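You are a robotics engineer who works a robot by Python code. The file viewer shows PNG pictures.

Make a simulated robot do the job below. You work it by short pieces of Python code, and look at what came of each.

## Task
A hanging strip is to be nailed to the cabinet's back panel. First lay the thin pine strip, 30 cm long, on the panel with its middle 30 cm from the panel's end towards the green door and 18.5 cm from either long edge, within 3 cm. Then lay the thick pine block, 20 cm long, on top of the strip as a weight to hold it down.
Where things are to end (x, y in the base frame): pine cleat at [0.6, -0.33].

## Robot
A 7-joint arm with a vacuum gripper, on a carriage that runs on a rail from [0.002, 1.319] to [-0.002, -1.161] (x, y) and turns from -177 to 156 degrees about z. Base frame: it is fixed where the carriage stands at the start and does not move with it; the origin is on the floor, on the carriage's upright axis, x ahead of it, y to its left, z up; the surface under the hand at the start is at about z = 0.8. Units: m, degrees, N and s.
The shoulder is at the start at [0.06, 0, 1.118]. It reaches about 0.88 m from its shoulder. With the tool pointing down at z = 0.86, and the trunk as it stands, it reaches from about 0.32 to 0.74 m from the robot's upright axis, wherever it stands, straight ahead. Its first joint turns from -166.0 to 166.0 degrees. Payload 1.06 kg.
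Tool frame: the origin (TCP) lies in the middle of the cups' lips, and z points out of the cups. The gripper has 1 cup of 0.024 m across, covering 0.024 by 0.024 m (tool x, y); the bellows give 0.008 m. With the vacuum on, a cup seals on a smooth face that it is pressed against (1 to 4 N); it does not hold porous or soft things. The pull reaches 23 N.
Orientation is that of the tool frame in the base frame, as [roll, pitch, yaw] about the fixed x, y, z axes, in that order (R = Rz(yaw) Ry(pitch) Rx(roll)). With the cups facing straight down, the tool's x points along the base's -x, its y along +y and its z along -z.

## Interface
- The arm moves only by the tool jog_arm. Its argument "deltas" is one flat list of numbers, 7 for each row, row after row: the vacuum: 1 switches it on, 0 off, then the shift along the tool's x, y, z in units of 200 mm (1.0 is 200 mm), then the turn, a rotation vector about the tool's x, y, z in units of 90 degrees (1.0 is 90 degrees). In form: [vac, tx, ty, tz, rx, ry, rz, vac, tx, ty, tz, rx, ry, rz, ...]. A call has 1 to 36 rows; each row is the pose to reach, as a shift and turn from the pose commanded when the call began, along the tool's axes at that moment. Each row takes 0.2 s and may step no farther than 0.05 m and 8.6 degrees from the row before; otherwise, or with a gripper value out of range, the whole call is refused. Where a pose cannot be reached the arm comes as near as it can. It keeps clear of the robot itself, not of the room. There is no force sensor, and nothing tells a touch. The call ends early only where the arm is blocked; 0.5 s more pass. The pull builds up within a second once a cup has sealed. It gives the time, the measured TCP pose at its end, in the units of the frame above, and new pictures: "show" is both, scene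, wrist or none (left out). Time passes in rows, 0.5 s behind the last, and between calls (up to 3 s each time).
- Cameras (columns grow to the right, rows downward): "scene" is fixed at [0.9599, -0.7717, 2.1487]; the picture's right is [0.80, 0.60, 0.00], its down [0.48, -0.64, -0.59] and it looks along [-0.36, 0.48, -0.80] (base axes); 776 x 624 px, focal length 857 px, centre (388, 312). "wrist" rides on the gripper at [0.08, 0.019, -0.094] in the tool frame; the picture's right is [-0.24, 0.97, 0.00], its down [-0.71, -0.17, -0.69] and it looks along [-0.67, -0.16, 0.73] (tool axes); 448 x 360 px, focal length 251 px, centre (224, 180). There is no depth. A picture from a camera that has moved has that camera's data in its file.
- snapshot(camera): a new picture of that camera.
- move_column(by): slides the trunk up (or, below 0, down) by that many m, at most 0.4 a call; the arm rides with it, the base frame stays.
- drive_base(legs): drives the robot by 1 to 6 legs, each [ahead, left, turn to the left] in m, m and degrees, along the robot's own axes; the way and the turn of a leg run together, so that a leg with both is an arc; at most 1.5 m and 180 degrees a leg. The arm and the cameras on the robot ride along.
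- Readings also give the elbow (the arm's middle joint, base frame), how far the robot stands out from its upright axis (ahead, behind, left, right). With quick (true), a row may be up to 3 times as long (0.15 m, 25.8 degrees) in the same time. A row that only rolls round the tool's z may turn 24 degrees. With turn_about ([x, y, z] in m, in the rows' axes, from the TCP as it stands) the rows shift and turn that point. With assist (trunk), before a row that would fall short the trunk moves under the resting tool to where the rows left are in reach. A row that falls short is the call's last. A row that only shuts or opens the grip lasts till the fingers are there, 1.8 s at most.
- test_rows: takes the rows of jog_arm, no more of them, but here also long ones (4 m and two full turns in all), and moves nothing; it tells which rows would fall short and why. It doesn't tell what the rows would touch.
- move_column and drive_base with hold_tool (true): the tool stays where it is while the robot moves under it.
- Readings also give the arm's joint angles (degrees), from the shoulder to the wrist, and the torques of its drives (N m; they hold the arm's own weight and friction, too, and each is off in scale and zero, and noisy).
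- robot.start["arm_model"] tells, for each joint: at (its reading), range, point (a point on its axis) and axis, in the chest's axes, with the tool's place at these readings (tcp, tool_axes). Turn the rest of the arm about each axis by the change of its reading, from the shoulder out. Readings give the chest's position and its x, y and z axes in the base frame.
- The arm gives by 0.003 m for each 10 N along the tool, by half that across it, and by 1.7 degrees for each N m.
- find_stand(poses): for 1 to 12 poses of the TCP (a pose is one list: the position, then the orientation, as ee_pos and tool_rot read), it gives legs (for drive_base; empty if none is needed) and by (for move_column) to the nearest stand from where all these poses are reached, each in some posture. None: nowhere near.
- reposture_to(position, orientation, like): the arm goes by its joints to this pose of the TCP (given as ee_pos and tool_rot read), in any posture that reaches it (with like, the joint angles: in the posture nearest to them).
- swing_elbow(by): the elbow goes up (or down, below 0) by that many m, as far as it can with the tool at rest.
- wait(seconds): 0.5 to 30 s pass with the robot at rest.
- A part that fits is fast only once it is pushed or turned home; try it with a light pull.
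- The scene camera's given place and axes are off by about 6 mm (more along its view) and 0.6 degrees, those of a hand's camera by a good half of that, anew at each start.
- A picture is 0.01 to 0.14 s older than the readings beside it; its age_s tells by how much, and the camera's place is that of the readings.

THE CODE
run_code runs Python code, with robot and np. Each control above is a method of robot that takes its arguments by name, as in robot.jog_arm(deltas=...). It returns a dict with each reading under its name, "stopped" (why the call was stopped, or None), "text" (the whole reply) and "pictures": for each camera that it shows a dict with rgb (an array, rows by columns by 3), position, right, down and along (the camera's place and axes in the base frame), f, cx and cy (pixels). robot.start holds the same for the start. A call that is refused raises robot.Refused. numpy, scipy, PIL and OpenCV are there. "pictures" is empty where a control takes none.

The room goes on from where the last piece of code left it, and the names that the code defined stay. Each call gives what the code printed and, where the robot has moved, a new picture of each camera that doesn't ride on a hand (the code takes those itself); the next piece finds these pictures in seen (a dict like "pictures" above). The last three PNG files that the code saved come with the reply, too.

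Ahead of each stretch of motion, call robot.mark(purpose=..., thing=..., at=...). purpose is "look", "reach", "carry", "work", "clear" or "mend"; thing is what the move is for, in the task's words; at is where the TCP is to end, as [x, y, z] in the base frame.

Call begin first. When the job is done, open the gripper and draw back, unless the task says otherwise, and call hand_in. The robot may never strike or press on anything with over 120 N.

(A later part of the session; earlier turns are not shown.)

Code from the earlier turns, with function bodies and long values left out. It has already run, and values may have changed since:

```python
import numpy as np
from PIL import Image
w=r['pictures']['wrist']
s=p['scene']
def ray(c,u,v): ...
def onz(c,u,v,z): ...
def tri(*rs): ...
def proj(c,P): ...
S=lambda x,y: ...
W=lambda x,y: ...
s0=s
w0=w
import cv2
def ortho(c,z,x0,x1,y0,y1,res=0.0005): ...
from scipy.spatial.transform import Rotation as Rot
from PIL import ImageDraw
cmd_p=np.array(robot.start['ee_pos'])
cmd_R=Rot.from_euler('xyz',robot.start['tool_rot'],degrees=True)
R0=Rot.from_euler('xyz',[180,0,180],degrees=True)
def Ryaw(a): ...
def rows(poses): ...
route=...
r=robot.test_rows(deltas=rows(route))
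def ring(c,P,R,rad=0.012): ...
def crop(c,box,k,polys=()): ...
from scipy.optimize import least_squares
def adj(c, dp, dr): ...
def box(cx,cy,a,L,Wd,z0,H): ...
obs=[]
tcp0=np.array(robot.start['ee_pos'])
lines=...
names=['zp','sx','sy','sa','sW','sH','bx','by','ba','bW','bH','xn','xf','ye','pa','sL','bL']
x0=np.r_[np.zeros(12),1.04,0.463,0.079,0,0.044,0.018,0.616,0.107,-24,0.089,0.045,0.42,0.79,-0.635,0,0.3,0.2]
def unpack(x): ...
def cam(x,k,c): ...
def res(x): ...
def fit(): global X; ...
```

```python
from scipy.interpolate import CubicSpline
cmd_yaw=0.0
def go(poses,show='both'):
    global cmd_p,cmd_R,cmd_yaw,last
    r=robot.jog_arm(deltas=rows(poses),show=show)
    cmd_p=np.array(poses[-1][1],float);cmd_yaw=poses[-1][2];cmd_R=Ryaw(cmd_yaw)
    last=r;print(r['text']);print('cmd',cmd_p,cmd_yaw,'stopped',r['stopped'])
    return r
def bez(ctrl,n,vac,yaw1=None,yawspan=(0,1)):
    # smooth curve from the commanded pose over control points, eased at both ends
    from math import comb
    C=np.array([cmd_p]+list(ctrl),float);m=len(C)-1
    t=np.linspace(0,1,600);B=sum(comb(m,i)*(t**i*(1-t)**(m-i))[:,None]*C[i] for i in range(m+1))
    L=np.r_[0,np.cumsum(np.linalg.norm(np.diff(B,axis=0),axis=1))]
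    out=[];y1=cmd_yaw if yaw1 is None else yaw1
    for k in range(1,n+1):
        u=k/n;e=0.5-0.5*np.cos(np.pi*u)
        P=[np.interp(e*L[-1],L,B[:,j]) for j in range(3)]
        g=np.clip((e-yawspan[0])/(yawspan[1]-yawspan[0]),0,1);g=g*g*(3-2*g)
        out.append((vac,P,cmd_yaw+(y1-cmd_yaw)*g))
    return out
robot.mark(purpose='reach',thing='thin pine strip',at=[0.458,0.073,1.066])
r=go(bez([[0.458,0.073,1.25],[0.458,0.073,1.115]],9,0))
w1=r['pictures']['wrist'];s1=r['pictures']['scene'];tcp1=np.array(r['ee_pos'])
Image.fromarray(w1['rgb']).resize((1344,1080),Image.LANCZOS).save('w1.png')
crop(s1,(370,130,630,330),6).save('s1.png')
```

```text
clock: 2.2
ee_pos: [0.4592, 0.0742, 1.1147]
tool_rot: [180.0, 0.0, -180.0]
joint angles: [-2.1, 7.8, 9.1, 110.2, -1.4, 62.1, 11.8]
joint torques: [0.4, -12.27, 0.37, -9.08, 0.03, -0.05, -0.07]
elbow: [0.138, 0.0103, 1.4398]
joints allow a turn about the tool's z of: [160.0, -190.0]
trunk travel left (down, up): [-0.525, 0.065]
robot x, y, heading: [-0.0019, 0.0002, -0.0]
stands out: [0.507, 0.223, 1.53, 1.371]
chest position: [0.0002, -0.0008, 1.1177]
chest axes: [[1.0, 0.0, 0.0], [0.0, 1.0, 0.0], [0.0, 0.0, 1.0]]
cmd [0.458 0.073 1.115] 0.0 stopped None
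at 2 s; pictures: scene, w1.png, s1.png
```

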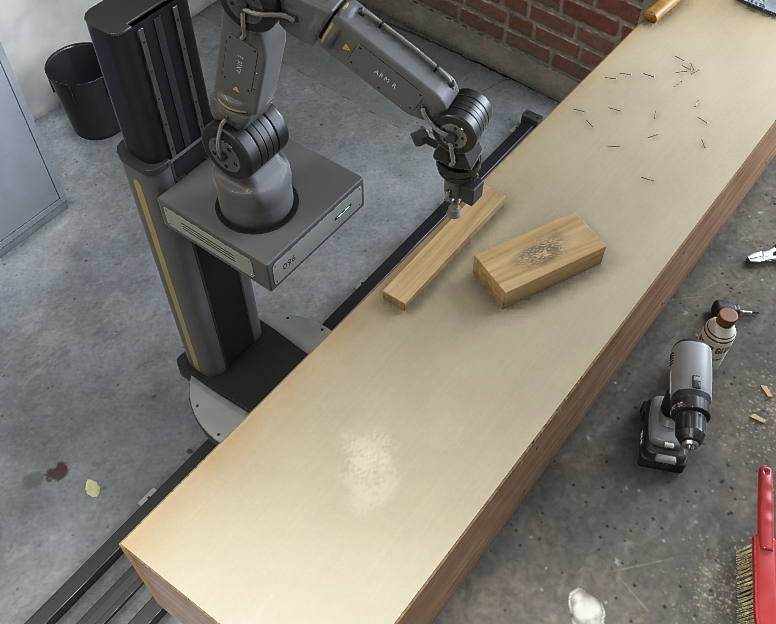

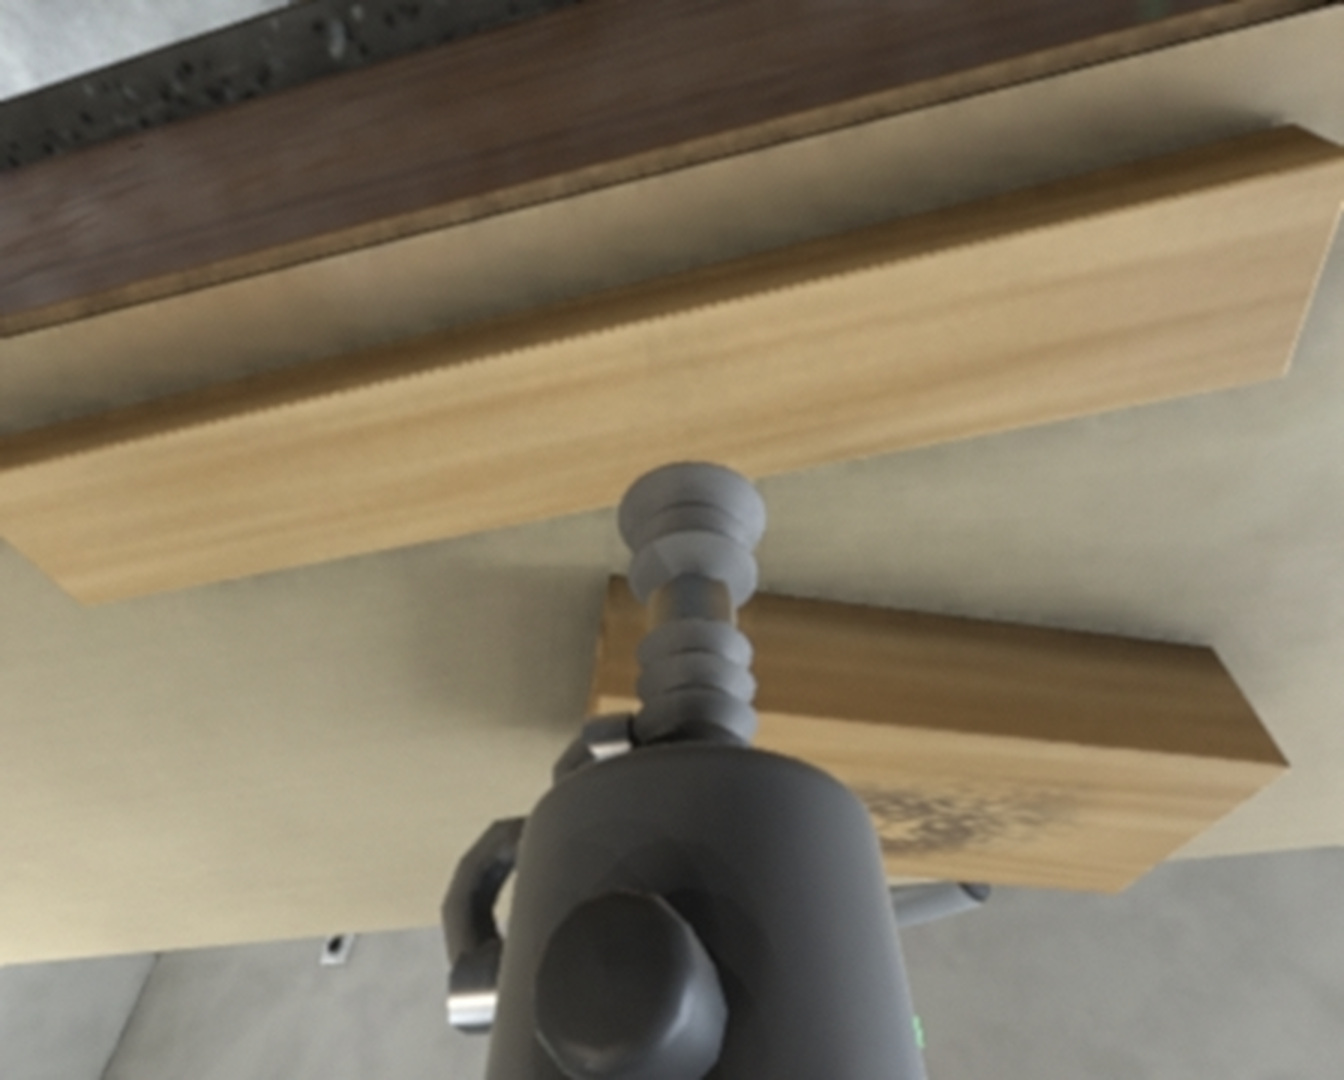

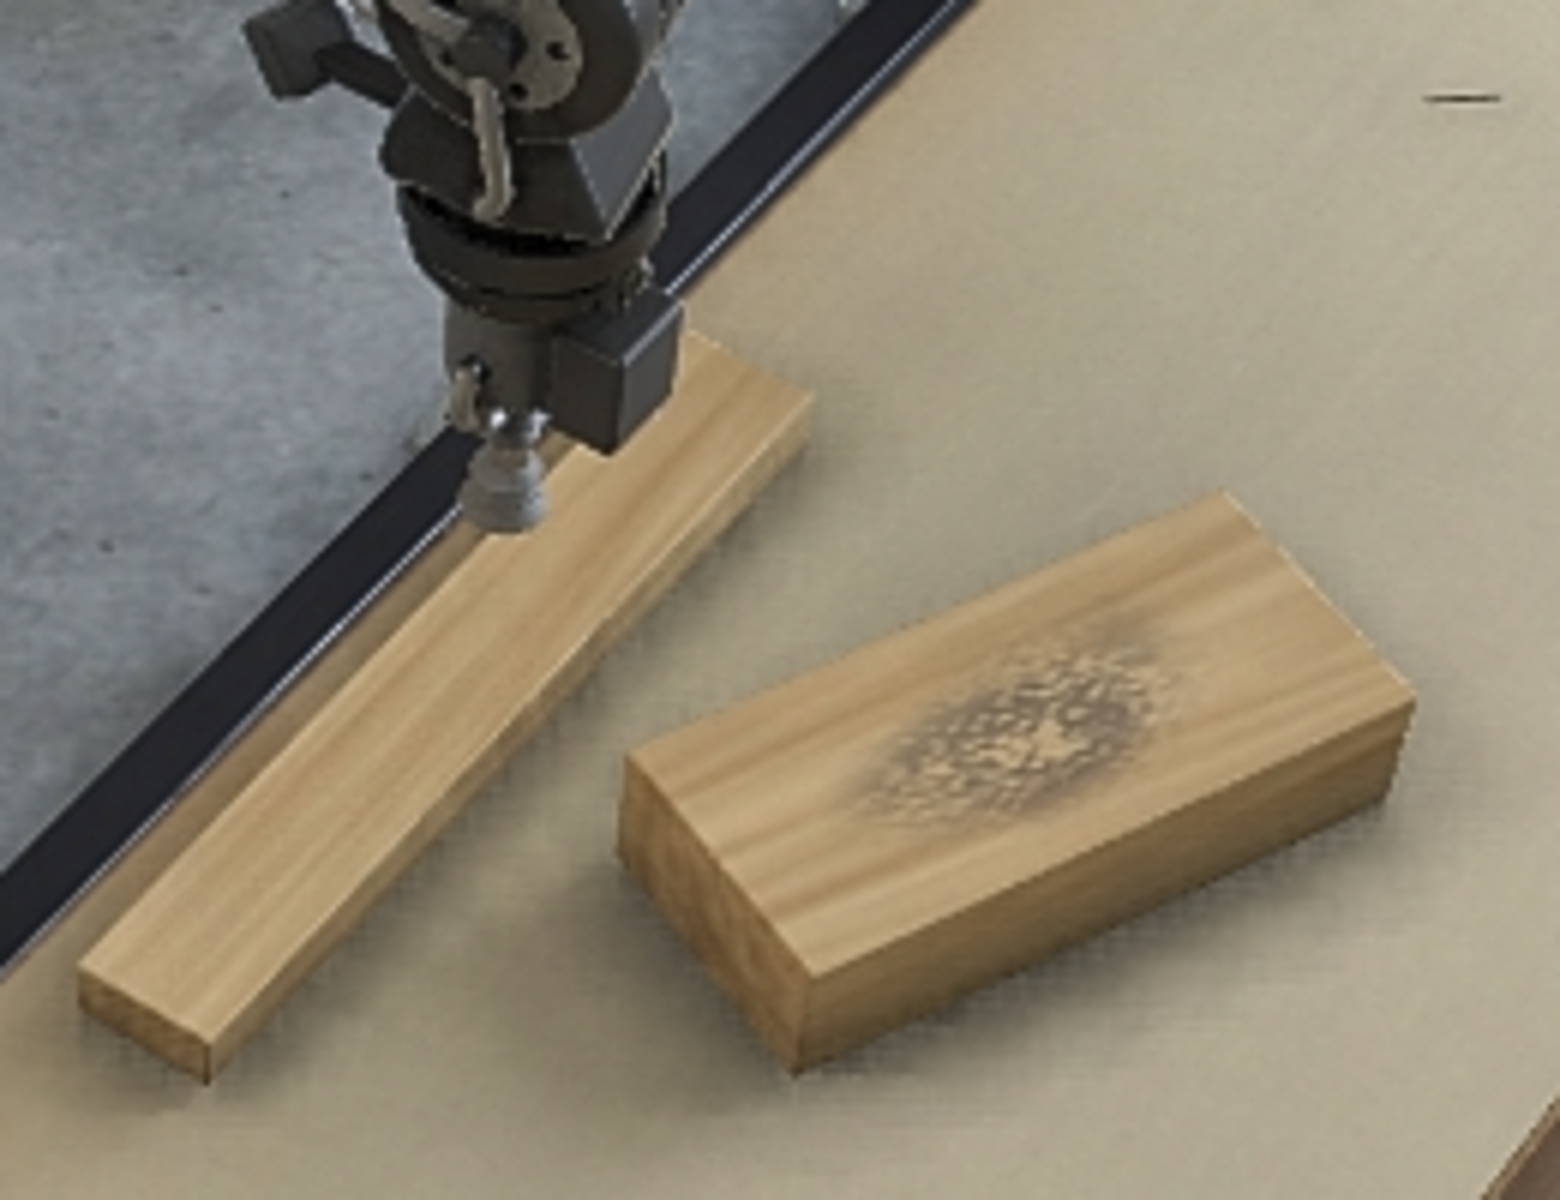

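```python
s1b=robot.snapshot(camera='scene')['pictures']['scene'];w1b=robot.snapshot(camera='wrist')['pictures']['wrist']
print(np.abs(cv2.GaussianBlur(s1b['rgb'].astype(np.float32)-s1['rgb'],(0,0),1.5)).max(),np.abs(cv2.GaussianBlur(w1b['rgb'].astype(np.float32)-w1['rgb'],(0,0),1.5)).max())
d=np.abs(cv2.GaussianBlur(s1b['rgb'].astype(np.float32)-s0['rgb'],(0,0),1)).max(-1)
Image.fromarray(np.clip(d*6,0,255).astype(np.uint8)).save('d.png')
names+=['tx','ty','ta'];x0=np.r_[x0,0.463,0.055,0]
_un=unpack
def unpack(x):
    q,pts=_un(x)
    pts.update({'t'+k:v for k,v in box(q['tx'],q['ty'],q['ta'],q['sL'],q['sW'],q['zp'],q['sH']).items()})
    return q,pts
S1=lambda x,y:(370+x/6,130+y/6)
for n,xy in {'tA':(78,968),'tB':(209,1043),'tC':(813,395),'tD':(697,333),'tB_':(207,1084),'tA_':(80,1007)}.items(): obs.append(('s',s1,n,S1(*xy),0.6))
for n,xy in {'tB':(86,604),'tC':(1286,375),'tD_':(1293,124),'bA_':(610,575),'bD_':(1213,647),'bD':(1290,767),'bC':(1120,891),'bA':(596,696)}.items(): obs.append(('w',w1,n,W(*xy),0.7))
obs.append(('s',s1,tcp1,S1(503,505),0.7))
lines+=[('w',w1,'near',(0,339/3)),('w',w1,'near',(1343/3,5/3)),('w',w1,'far',(0,966/3)),('w',w1,'far',(1343/3,846/3))]
fit()
def edges(pts,p):
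    return [[pts[p+k] for k in 'ABCDA'],[pts[p+k+'_'] for k in 'ABCDA']]
q,pts=unpack(X)
c=cam(X,'w',w1);crop(w1b,(0,0,448,360),3,[[proj(c,P) for P in e] for e in edges(pts,'t')+edges(pts,'b')]+[ring(c,tcp1,R0)]).save('a.png')
c=cam(X,'s',s1);crop(s1b,(370,130,630,330),6,[[proj(c,P) for P in e] for e in edges(pts,'t')+edges(pts,'b')]+[ring(c,tcp1,R0)]).save('b.png')
```

```text
92.69788 119.37251
cams [-0.0003 -0.0029 -0.0097] [ 0.1386 -0.2364 -0.5548] [-0.0023  0.0016 -0.0031] [-0.0185 -0.578   0.0762]
zp 1.0523 +- 0.0009
sx 0.457 +- 0.0008
sy 0.0723 +- 0.0006
sa -0.021 +- 0.2234
sW 0.043 +- 0.0004
sH 0.0194 +- 0.0005
bx 0.6086 +- 0.0009
by 0.1066 +- 0.0007
ba -23.3123 +- 0.2412
bW 0.0878 +- 0.0007
bH 0.0431 +- 0.0005
xn 0.4216 +- 0.0008
xf 0.776 +- 0.0016
ye -0.6359 +- 0.0029
pa -0.5477 +- 0.1964
sL 0.2977 +- 0.0009
bL 0.1992 +- 0.0007
tx 0.4645 +- 0.0007
ty 0.0461 +- 0.0005
ta 0.0648 +- 0.2184
rms 0.941223014274249 [ 1.3 -1.1  0.1 -0.6  0.1 -0.9 -1.5 -1.   0.2 -0.3  0.7  0.1  1.  -1.1
 -0.4 -0.2  1.1 -0.7 -0.2 -0.5 -0.4  0.7  0.1 -0.3 -0.2 -0.6  0.1  0.1
 -1.6  1.1 -1.5  0.6 -1.   0.9  1.1 -1.7  0.3 -0.1  1.2  0.3  0.5 -0.1
 -1.  -0.5  0.5 -0.3  0.7  0.4  0.5 -0.2 -0.9 -0.4 -0.4  0.1 -1.   0.8
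 -0.4  1.5 -2.3  1.1 -0.8  1.5 -0.9  1.5  0.9 -0.7  1.1 -0.   1.3  1.1
 -0.9  0.7 -0.5  0.2 -0.4 -0.5 -1.1 -0.6  0.3 -0.   2.  -1.3  0.4 -1.4
 -2.1  3.  -2.5 -0.4  0.4  0.1 -0.1  0.6 -0.2 -1.6  0.4 -0.8  1.1  0.5
 -0.5 -0.1 -0.6 -1.   0.3 -0.5 -1.1 -0.8  0.5 -0.6 -0.1 -1.9  0.3 -1.1
 -0.4]
at 2 s; pictures: d.png, a.png, b.png
```

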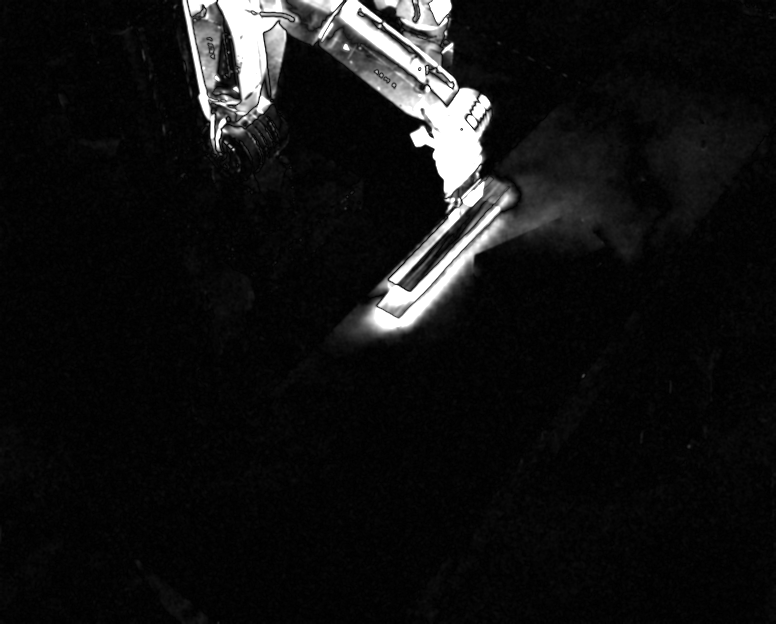

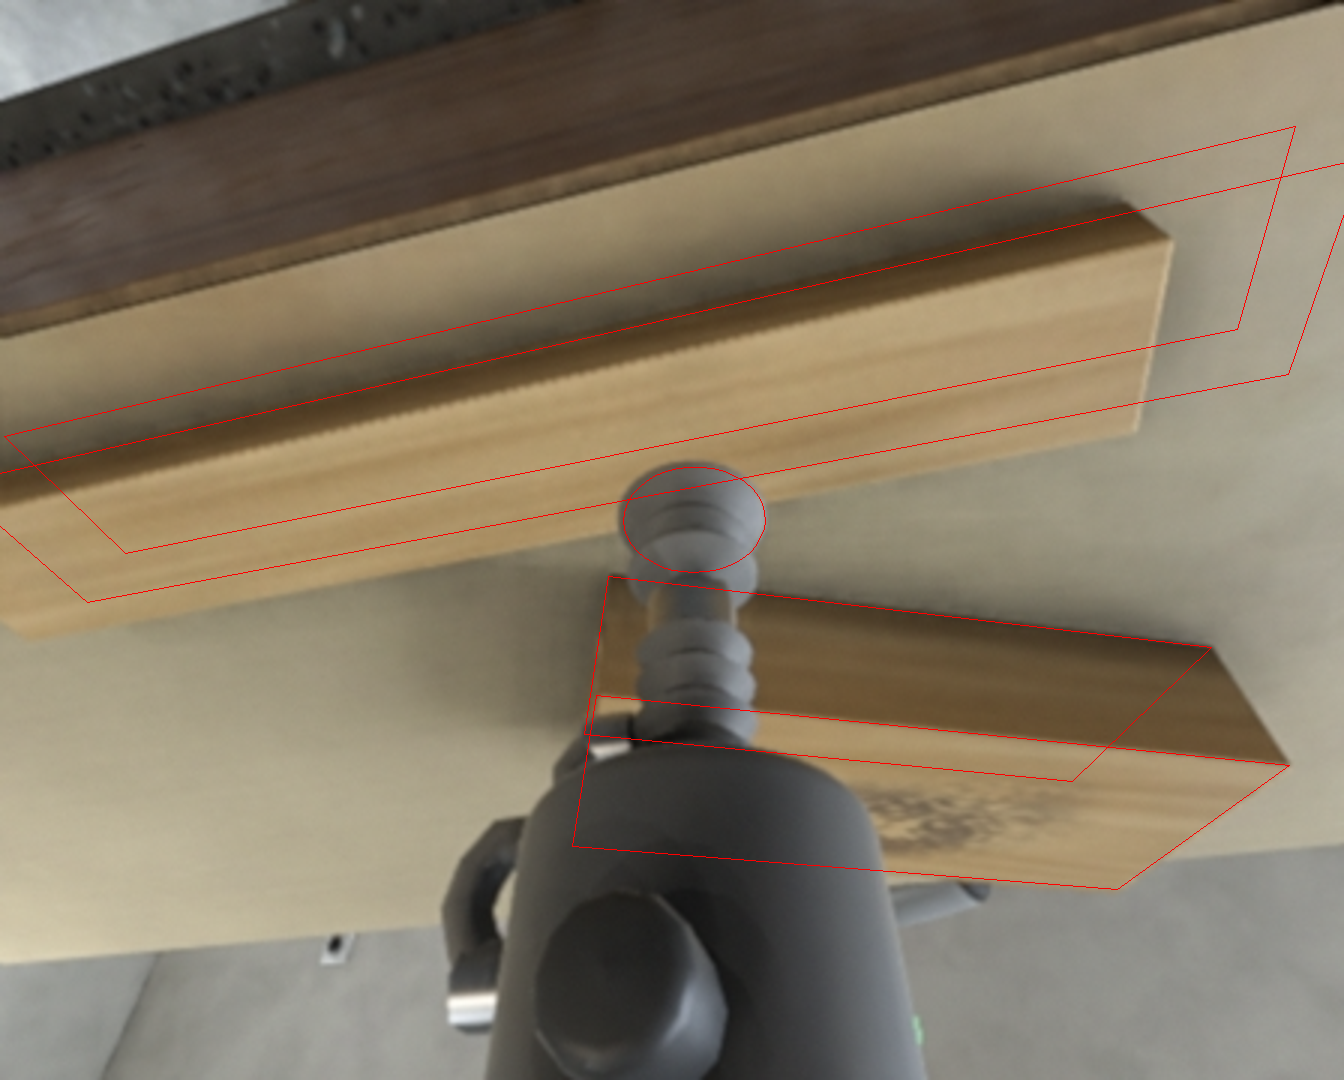

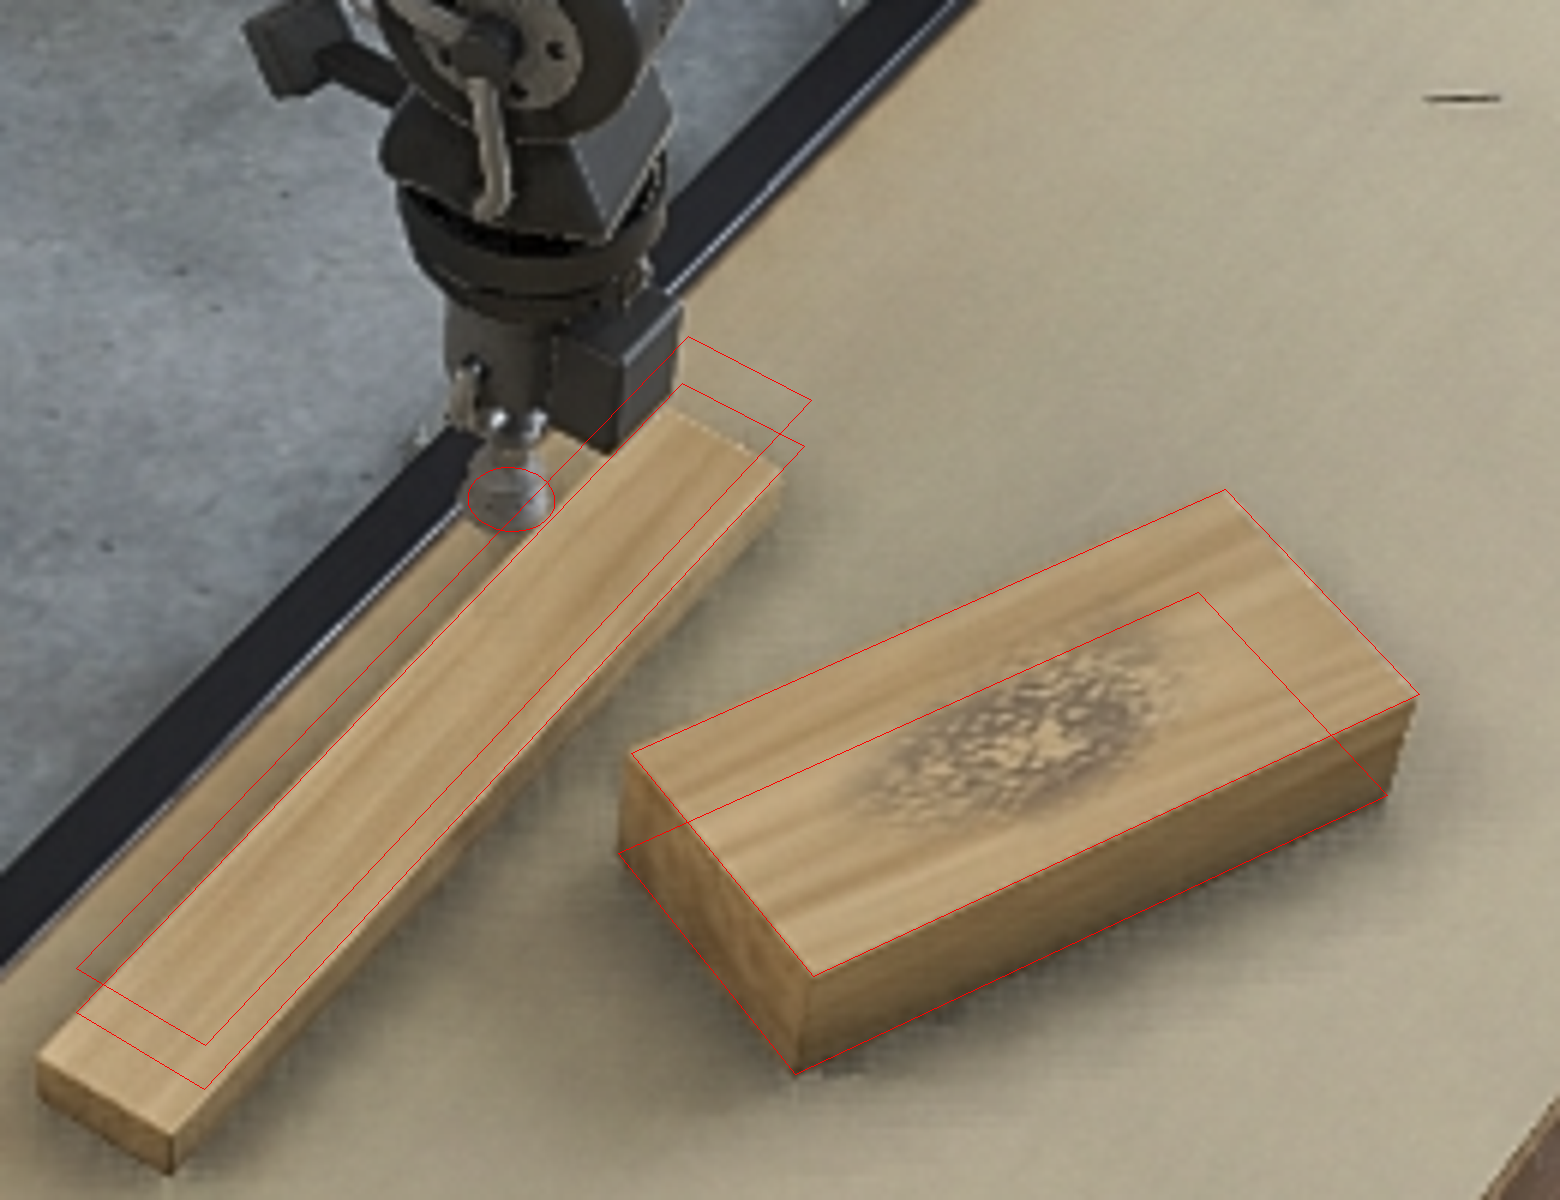

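```python
s2=robot.snapshot(camera='scene')['pictures']['scene'];r_=robot.snapshot(camera='wrist');w2=r_['pictures']['wrist']
print(r_.keys())
print(np.abs(cv2.GaussianBlur(s2['rgb'].astype(np.float32)-s1b['rgb'],(0,0),1.5)).max(),np.abs(cv2.GaussianBlur(w2['rgb'].astype(np.float32)-w1b['rgb'],(0,0),1.5)).max())
print(w1['position'],w1b['position'],w2['position'])
obs=[o for o in obs if not(isinstance(o[2],str) and o[2][0]=='t')]
for n,xy in {'tA':(37,1055),'tB':(174,1133),'tC':(784,469),'tB_':(172,1176),'tA_':(39,1096)}.items(): obs.append(('s',s1b,n,S1(*xy),0.6))
for n,xy in {'tB':(28,640),'tC':(1137,431),'tD':(1172,240),'tD_':(1121,200)}.items(): obs.append(('w',w1b,n,W(*xy),0.7))
fit()
q,pts=unpack(X)
c=cam(X,'w',w2);crop(w2,(0,0,448,360),3,[[proj(c,P) for P in e] for e in edges(pts,'t')+edges(pts,'b')]+[ring(c,tcp1,R0)]).save('a.png')
c=cam(X,'s',s2);crop(s2,(370,130,630,330),6,[[proj(c,P) for P in e] for e in edges(pts,'t')+edges(pts,'b')]+[ring(c,tcp1,R0)]).save('b.png')
```

```text
dict_keys(['stopped', 'text', 'taken', 'pictures'])
1.8464664 4.424544
[0.377  0.094  1.2066] [0.3769 0.094  1.2068] [0.3769 0.094  1.2068]
cams [-0.0005  0.0003 -0.0068] [ 0.2998 -0.2075 -0.5736] [-0.0026  0.0016 -0.0027] [-0.01   -0.4899 -0.0032]
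zp 1.0524 +- 0.0009
sx 0.4569 +- 0.0008
sy 0.0727 +- 0.0006
sa 0.0426 +- 0.2231
sW 0.0432 +- 0.0004
sH 0.0196 +- 0.0005
bx 0.6083 +- 0.0009
by 0.107 +- 0.0007
ba -23.2519 +- 0.2406
bW 0.0876 +- 0.0007
bH 0.043 +- 0.0005
xn 0.4217 +- 0.0008
xf 0.7753 +- 0.0016
ye -0.6348 +- 0.0029
pa -0.486 +- 0.1958
sL 0.2976 +- 0.0009
bL 0.1989 +- 0.0007
tx 0.4729 +- 0.0007
ty 0.0174 +- 0.0005
ta 0.6262 +- 0.2218
rms 0.8597553695183795 [ 1.1 -1.   0.2 -0.3  0.1 -0.5 -1.8 -0.8  0.3  0.1  0.5  0.4  0.8 -0.8
 -0.4 -0.2  0.9 -0.5 -0.5 -0.1 -0.4  0.9 -0.   0.  -0.4 -0.4  0.1 -0.1
 -1.6  1.2 -1.1  0.8 -0.6  0.8  1.  -2.   0.7 -0.3  1.1  0.3  0.3 -0.2
 -1.  -0.6  0.4 -0.2  0.7  0.3  0.3 -0.3 -0.8 -0.3 -0.7  0.6 -0.2  0.4
 -0.  -0.3 -0.9 -0.5  0.5  0.   1.8 -0.9  0.1  0.2 -1.3  0.5 -1.6  0.2
 -1.   0.7 -0.3  1.1  0.8  0.2 -0.9 -0.2 -0.  -0.1  2.1  0.7  0.3 -1.5
 -2.2  2.9 -2.4 -0.6  0.5  0.3  0.2  0.4 -0.1 -1.6  0.4 -0.5  1.   0.5
 -0.6 -0.1  0.1 -0.7  0.6 -0.4 -1.1 -0.9  0.5 -0.5 -0.  -1.6 -0.  -1.2
 -0.5]
at 2 s; pictures: a.png, b.png
```

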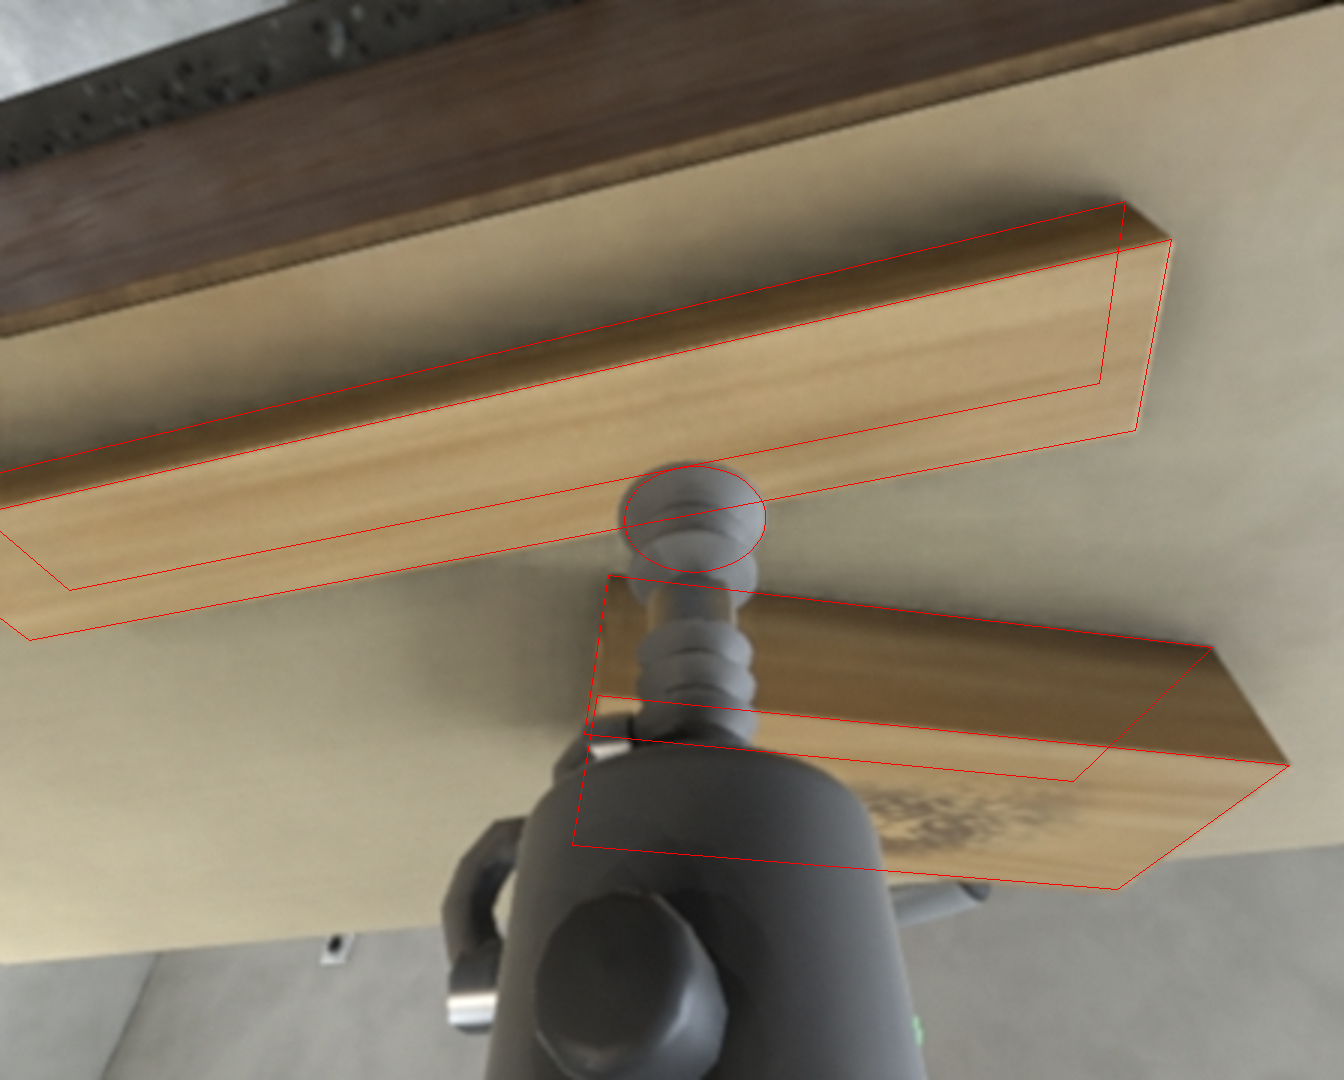

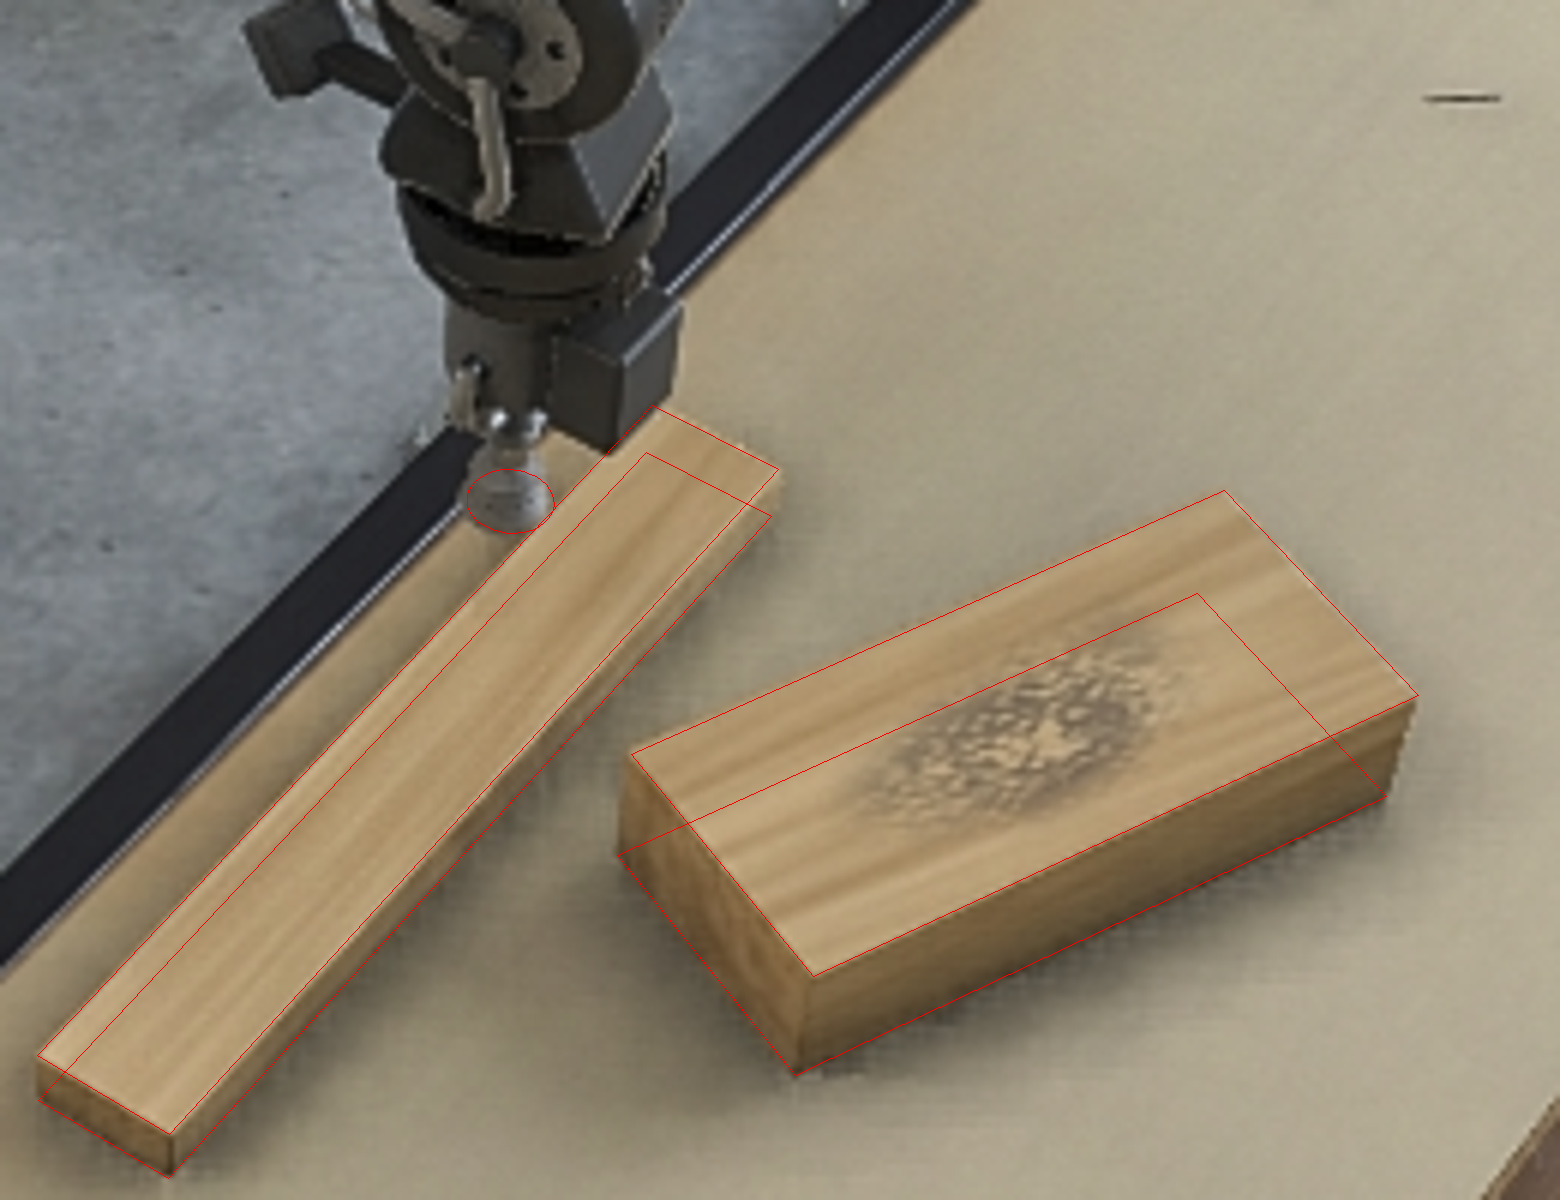

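```python
robot.mark(purpose='reach',thing='thin pine strip',at=[0.473,0.017,1.066])
P=bez([[0.472,0.016,1.115],[0.472,0.016,1.10],[0.472,0.016,1.0665]],7,0)
P=[(1 if i>=5 else 0,p,y) for i,(v,p,y) in enumerate(P)]
r=go(P)
w3=r['pictures']['wrist'];s3=r['pictures']['scene']
crop(w3,(0,0,448,360),3).save('a.png');crop(s3,(370,130,630,330),6).save('b.png')
```

```text
clock: 3.9
ee_pos: [0.4717, 0.0166, 1.0702]
tool_rot: [179.9, 0.1, -180.0]
joint angles: [2.8, 12.3, 5.6, 112.3, -1.3, 55.4, 3.4]
joint torques: [-0.32, 4.88, -0.01, 5.98, -0.07, -0.09, 0.01]
elbow: [0.1661, -0.0031, 1.4325]
joints allow a turn about the tool's z of: [170.0, -180.0]
trunk travel left (down, up): [-0.525, 0.065]
robot x, y, heading: [-0.0019, 0.0002, -0.0]
stands out: [0.518, 0.223, 1.53, 1.371]
chest position: [0.0001, 0.0002, 1.1181]
chest axes: [[1.0, 0.0, 0.0007], [0.0, 1.0, 0.0], [-0.0007, 0.0, 1.0]]
cmd [0.472  0.016  1.0665] 0.0 stopped None
at 4 s; pictures: scene, a.png, b.png
```

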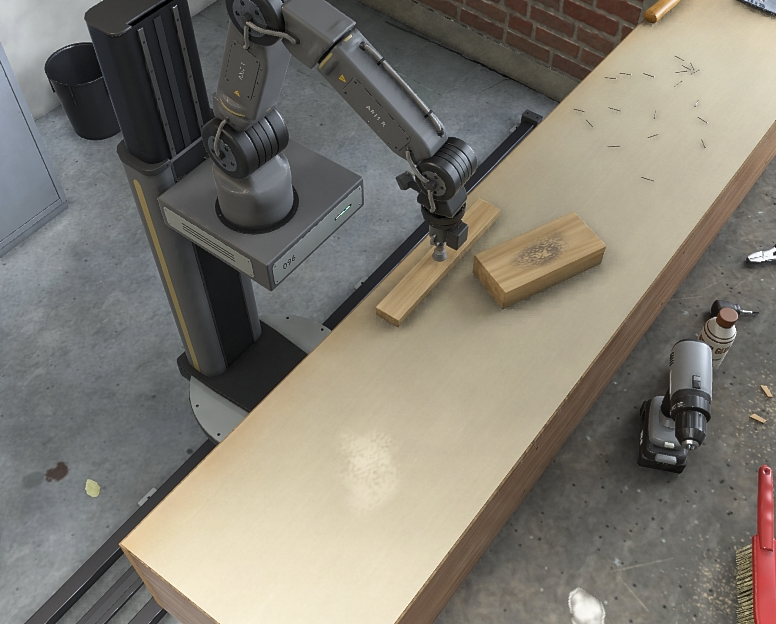

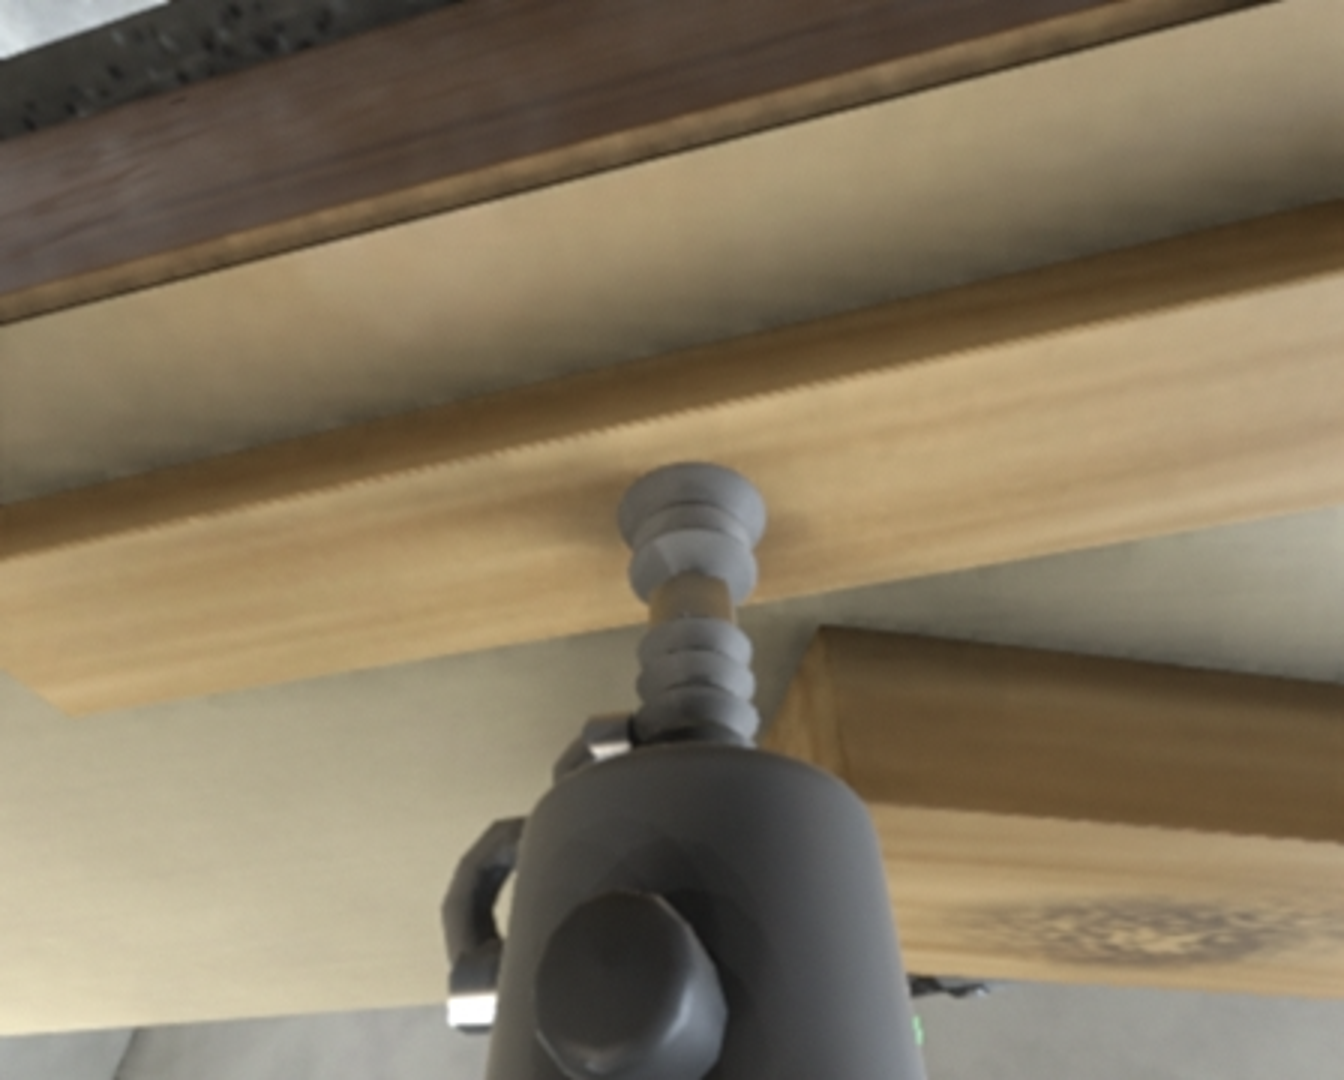

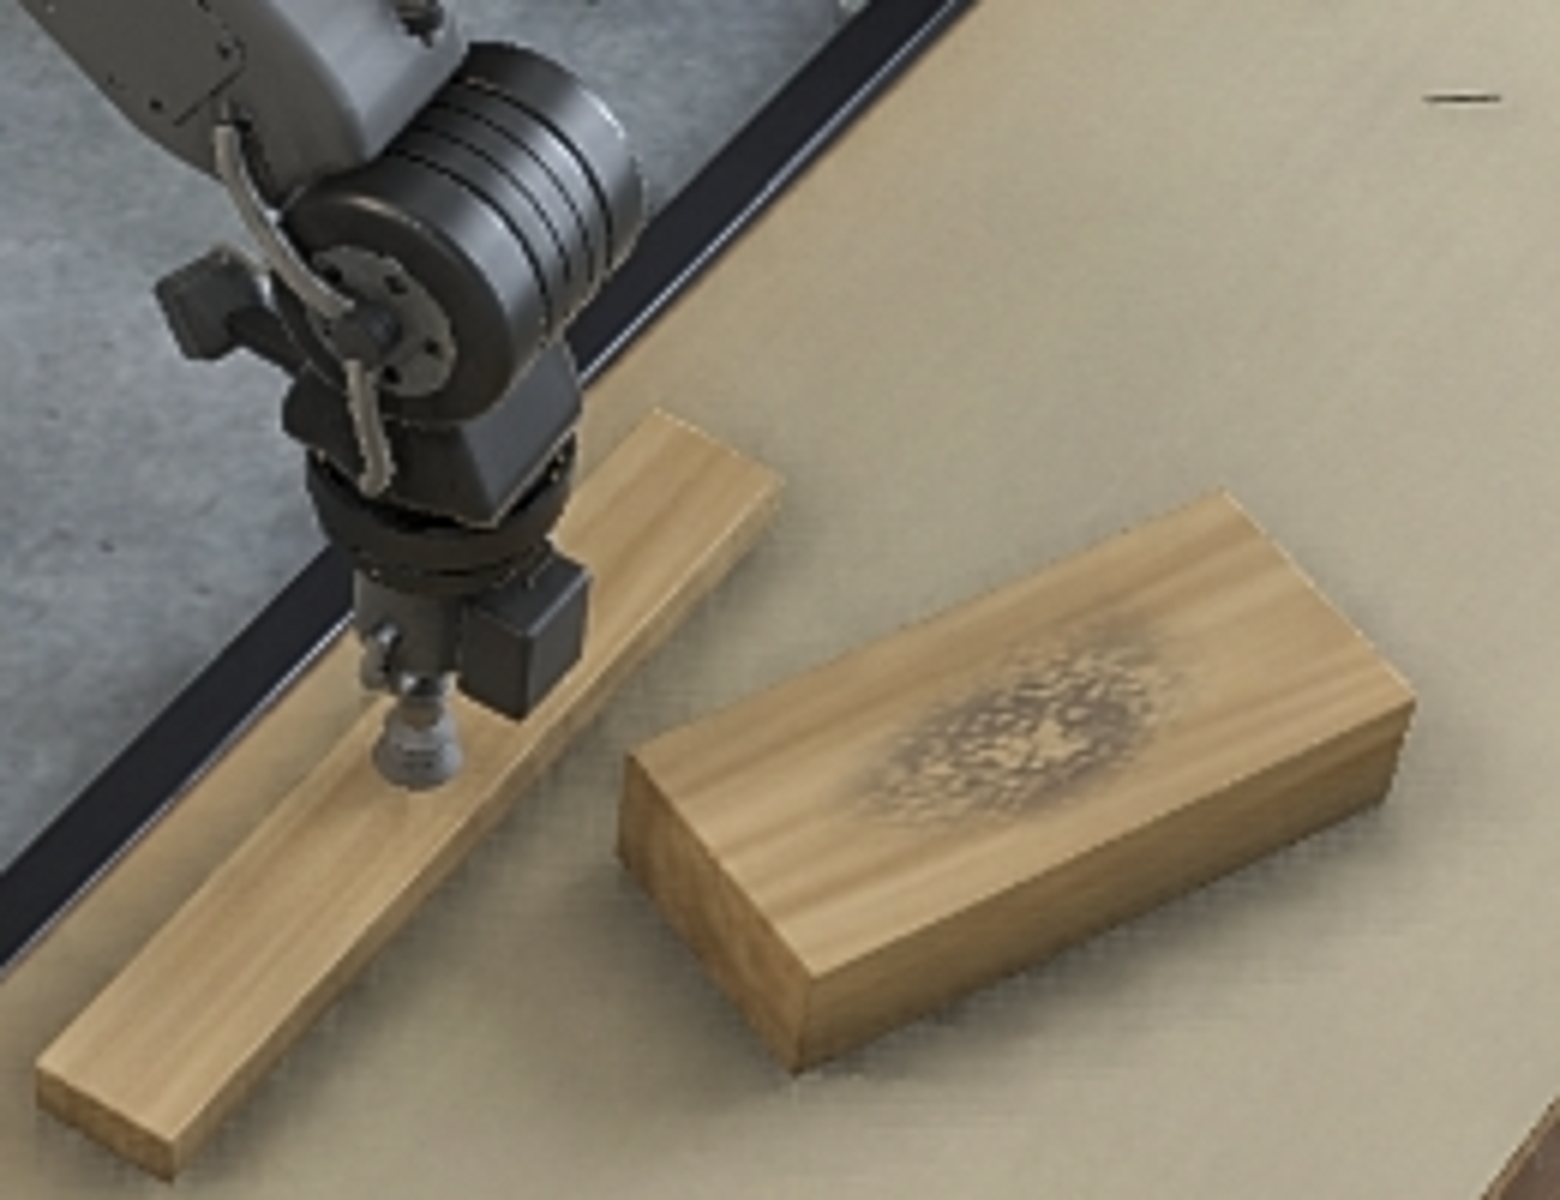

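```python
robot.mark(purpose='carry',thing='thin pine strip',at=[0.6,-0.333,1.07])
r=go(bez([[0.472,0.016,1.11],[0.473,-0.005,1.125]],5,1))
w4=r['pictures']['wrist'];s4=r['pictures']['scene']
crop(w4,(0,0,448,360),3).save('a.png');crop(s4,(340,130,600,350),5).save('b.png')
```

```text
clock: 5.4
ee_pos: [0.4728, -0.0046, 1.1251]
tool_rot: [179.9, 0.0, -180.0]
joint angles: [4.7, 8.4, 4.4, 107.4, -0.6, 64.3, -0.1]
joint torques: [-0.01, -0.76, 0.26, 0.54, -0.06, 0.12, -0.01]
elbow: [0.1441, -0.002, 1.4384]
joints allow a turn about the tool's z of: [170.0, -170.0]
trunk travel left (down, up): [-0.525, 0.065]
robot x, y, heading: [-0.0019, 0.0002, -0.0]
stands out: [0.515, 0.223, 1.53, 1.371]
chest position: [-0.0011, -0.0, 1.1169]
chest axes: [[1.0, 0.0, -0.0001], [0.0, 1.0, -0.0001], [0.0001, 0.0001, 1.0]]
cmd [ 0.473 -0.005  1.125] 0.0 stopped None
at 5 s; pictures: scene, a.png, b.png
```

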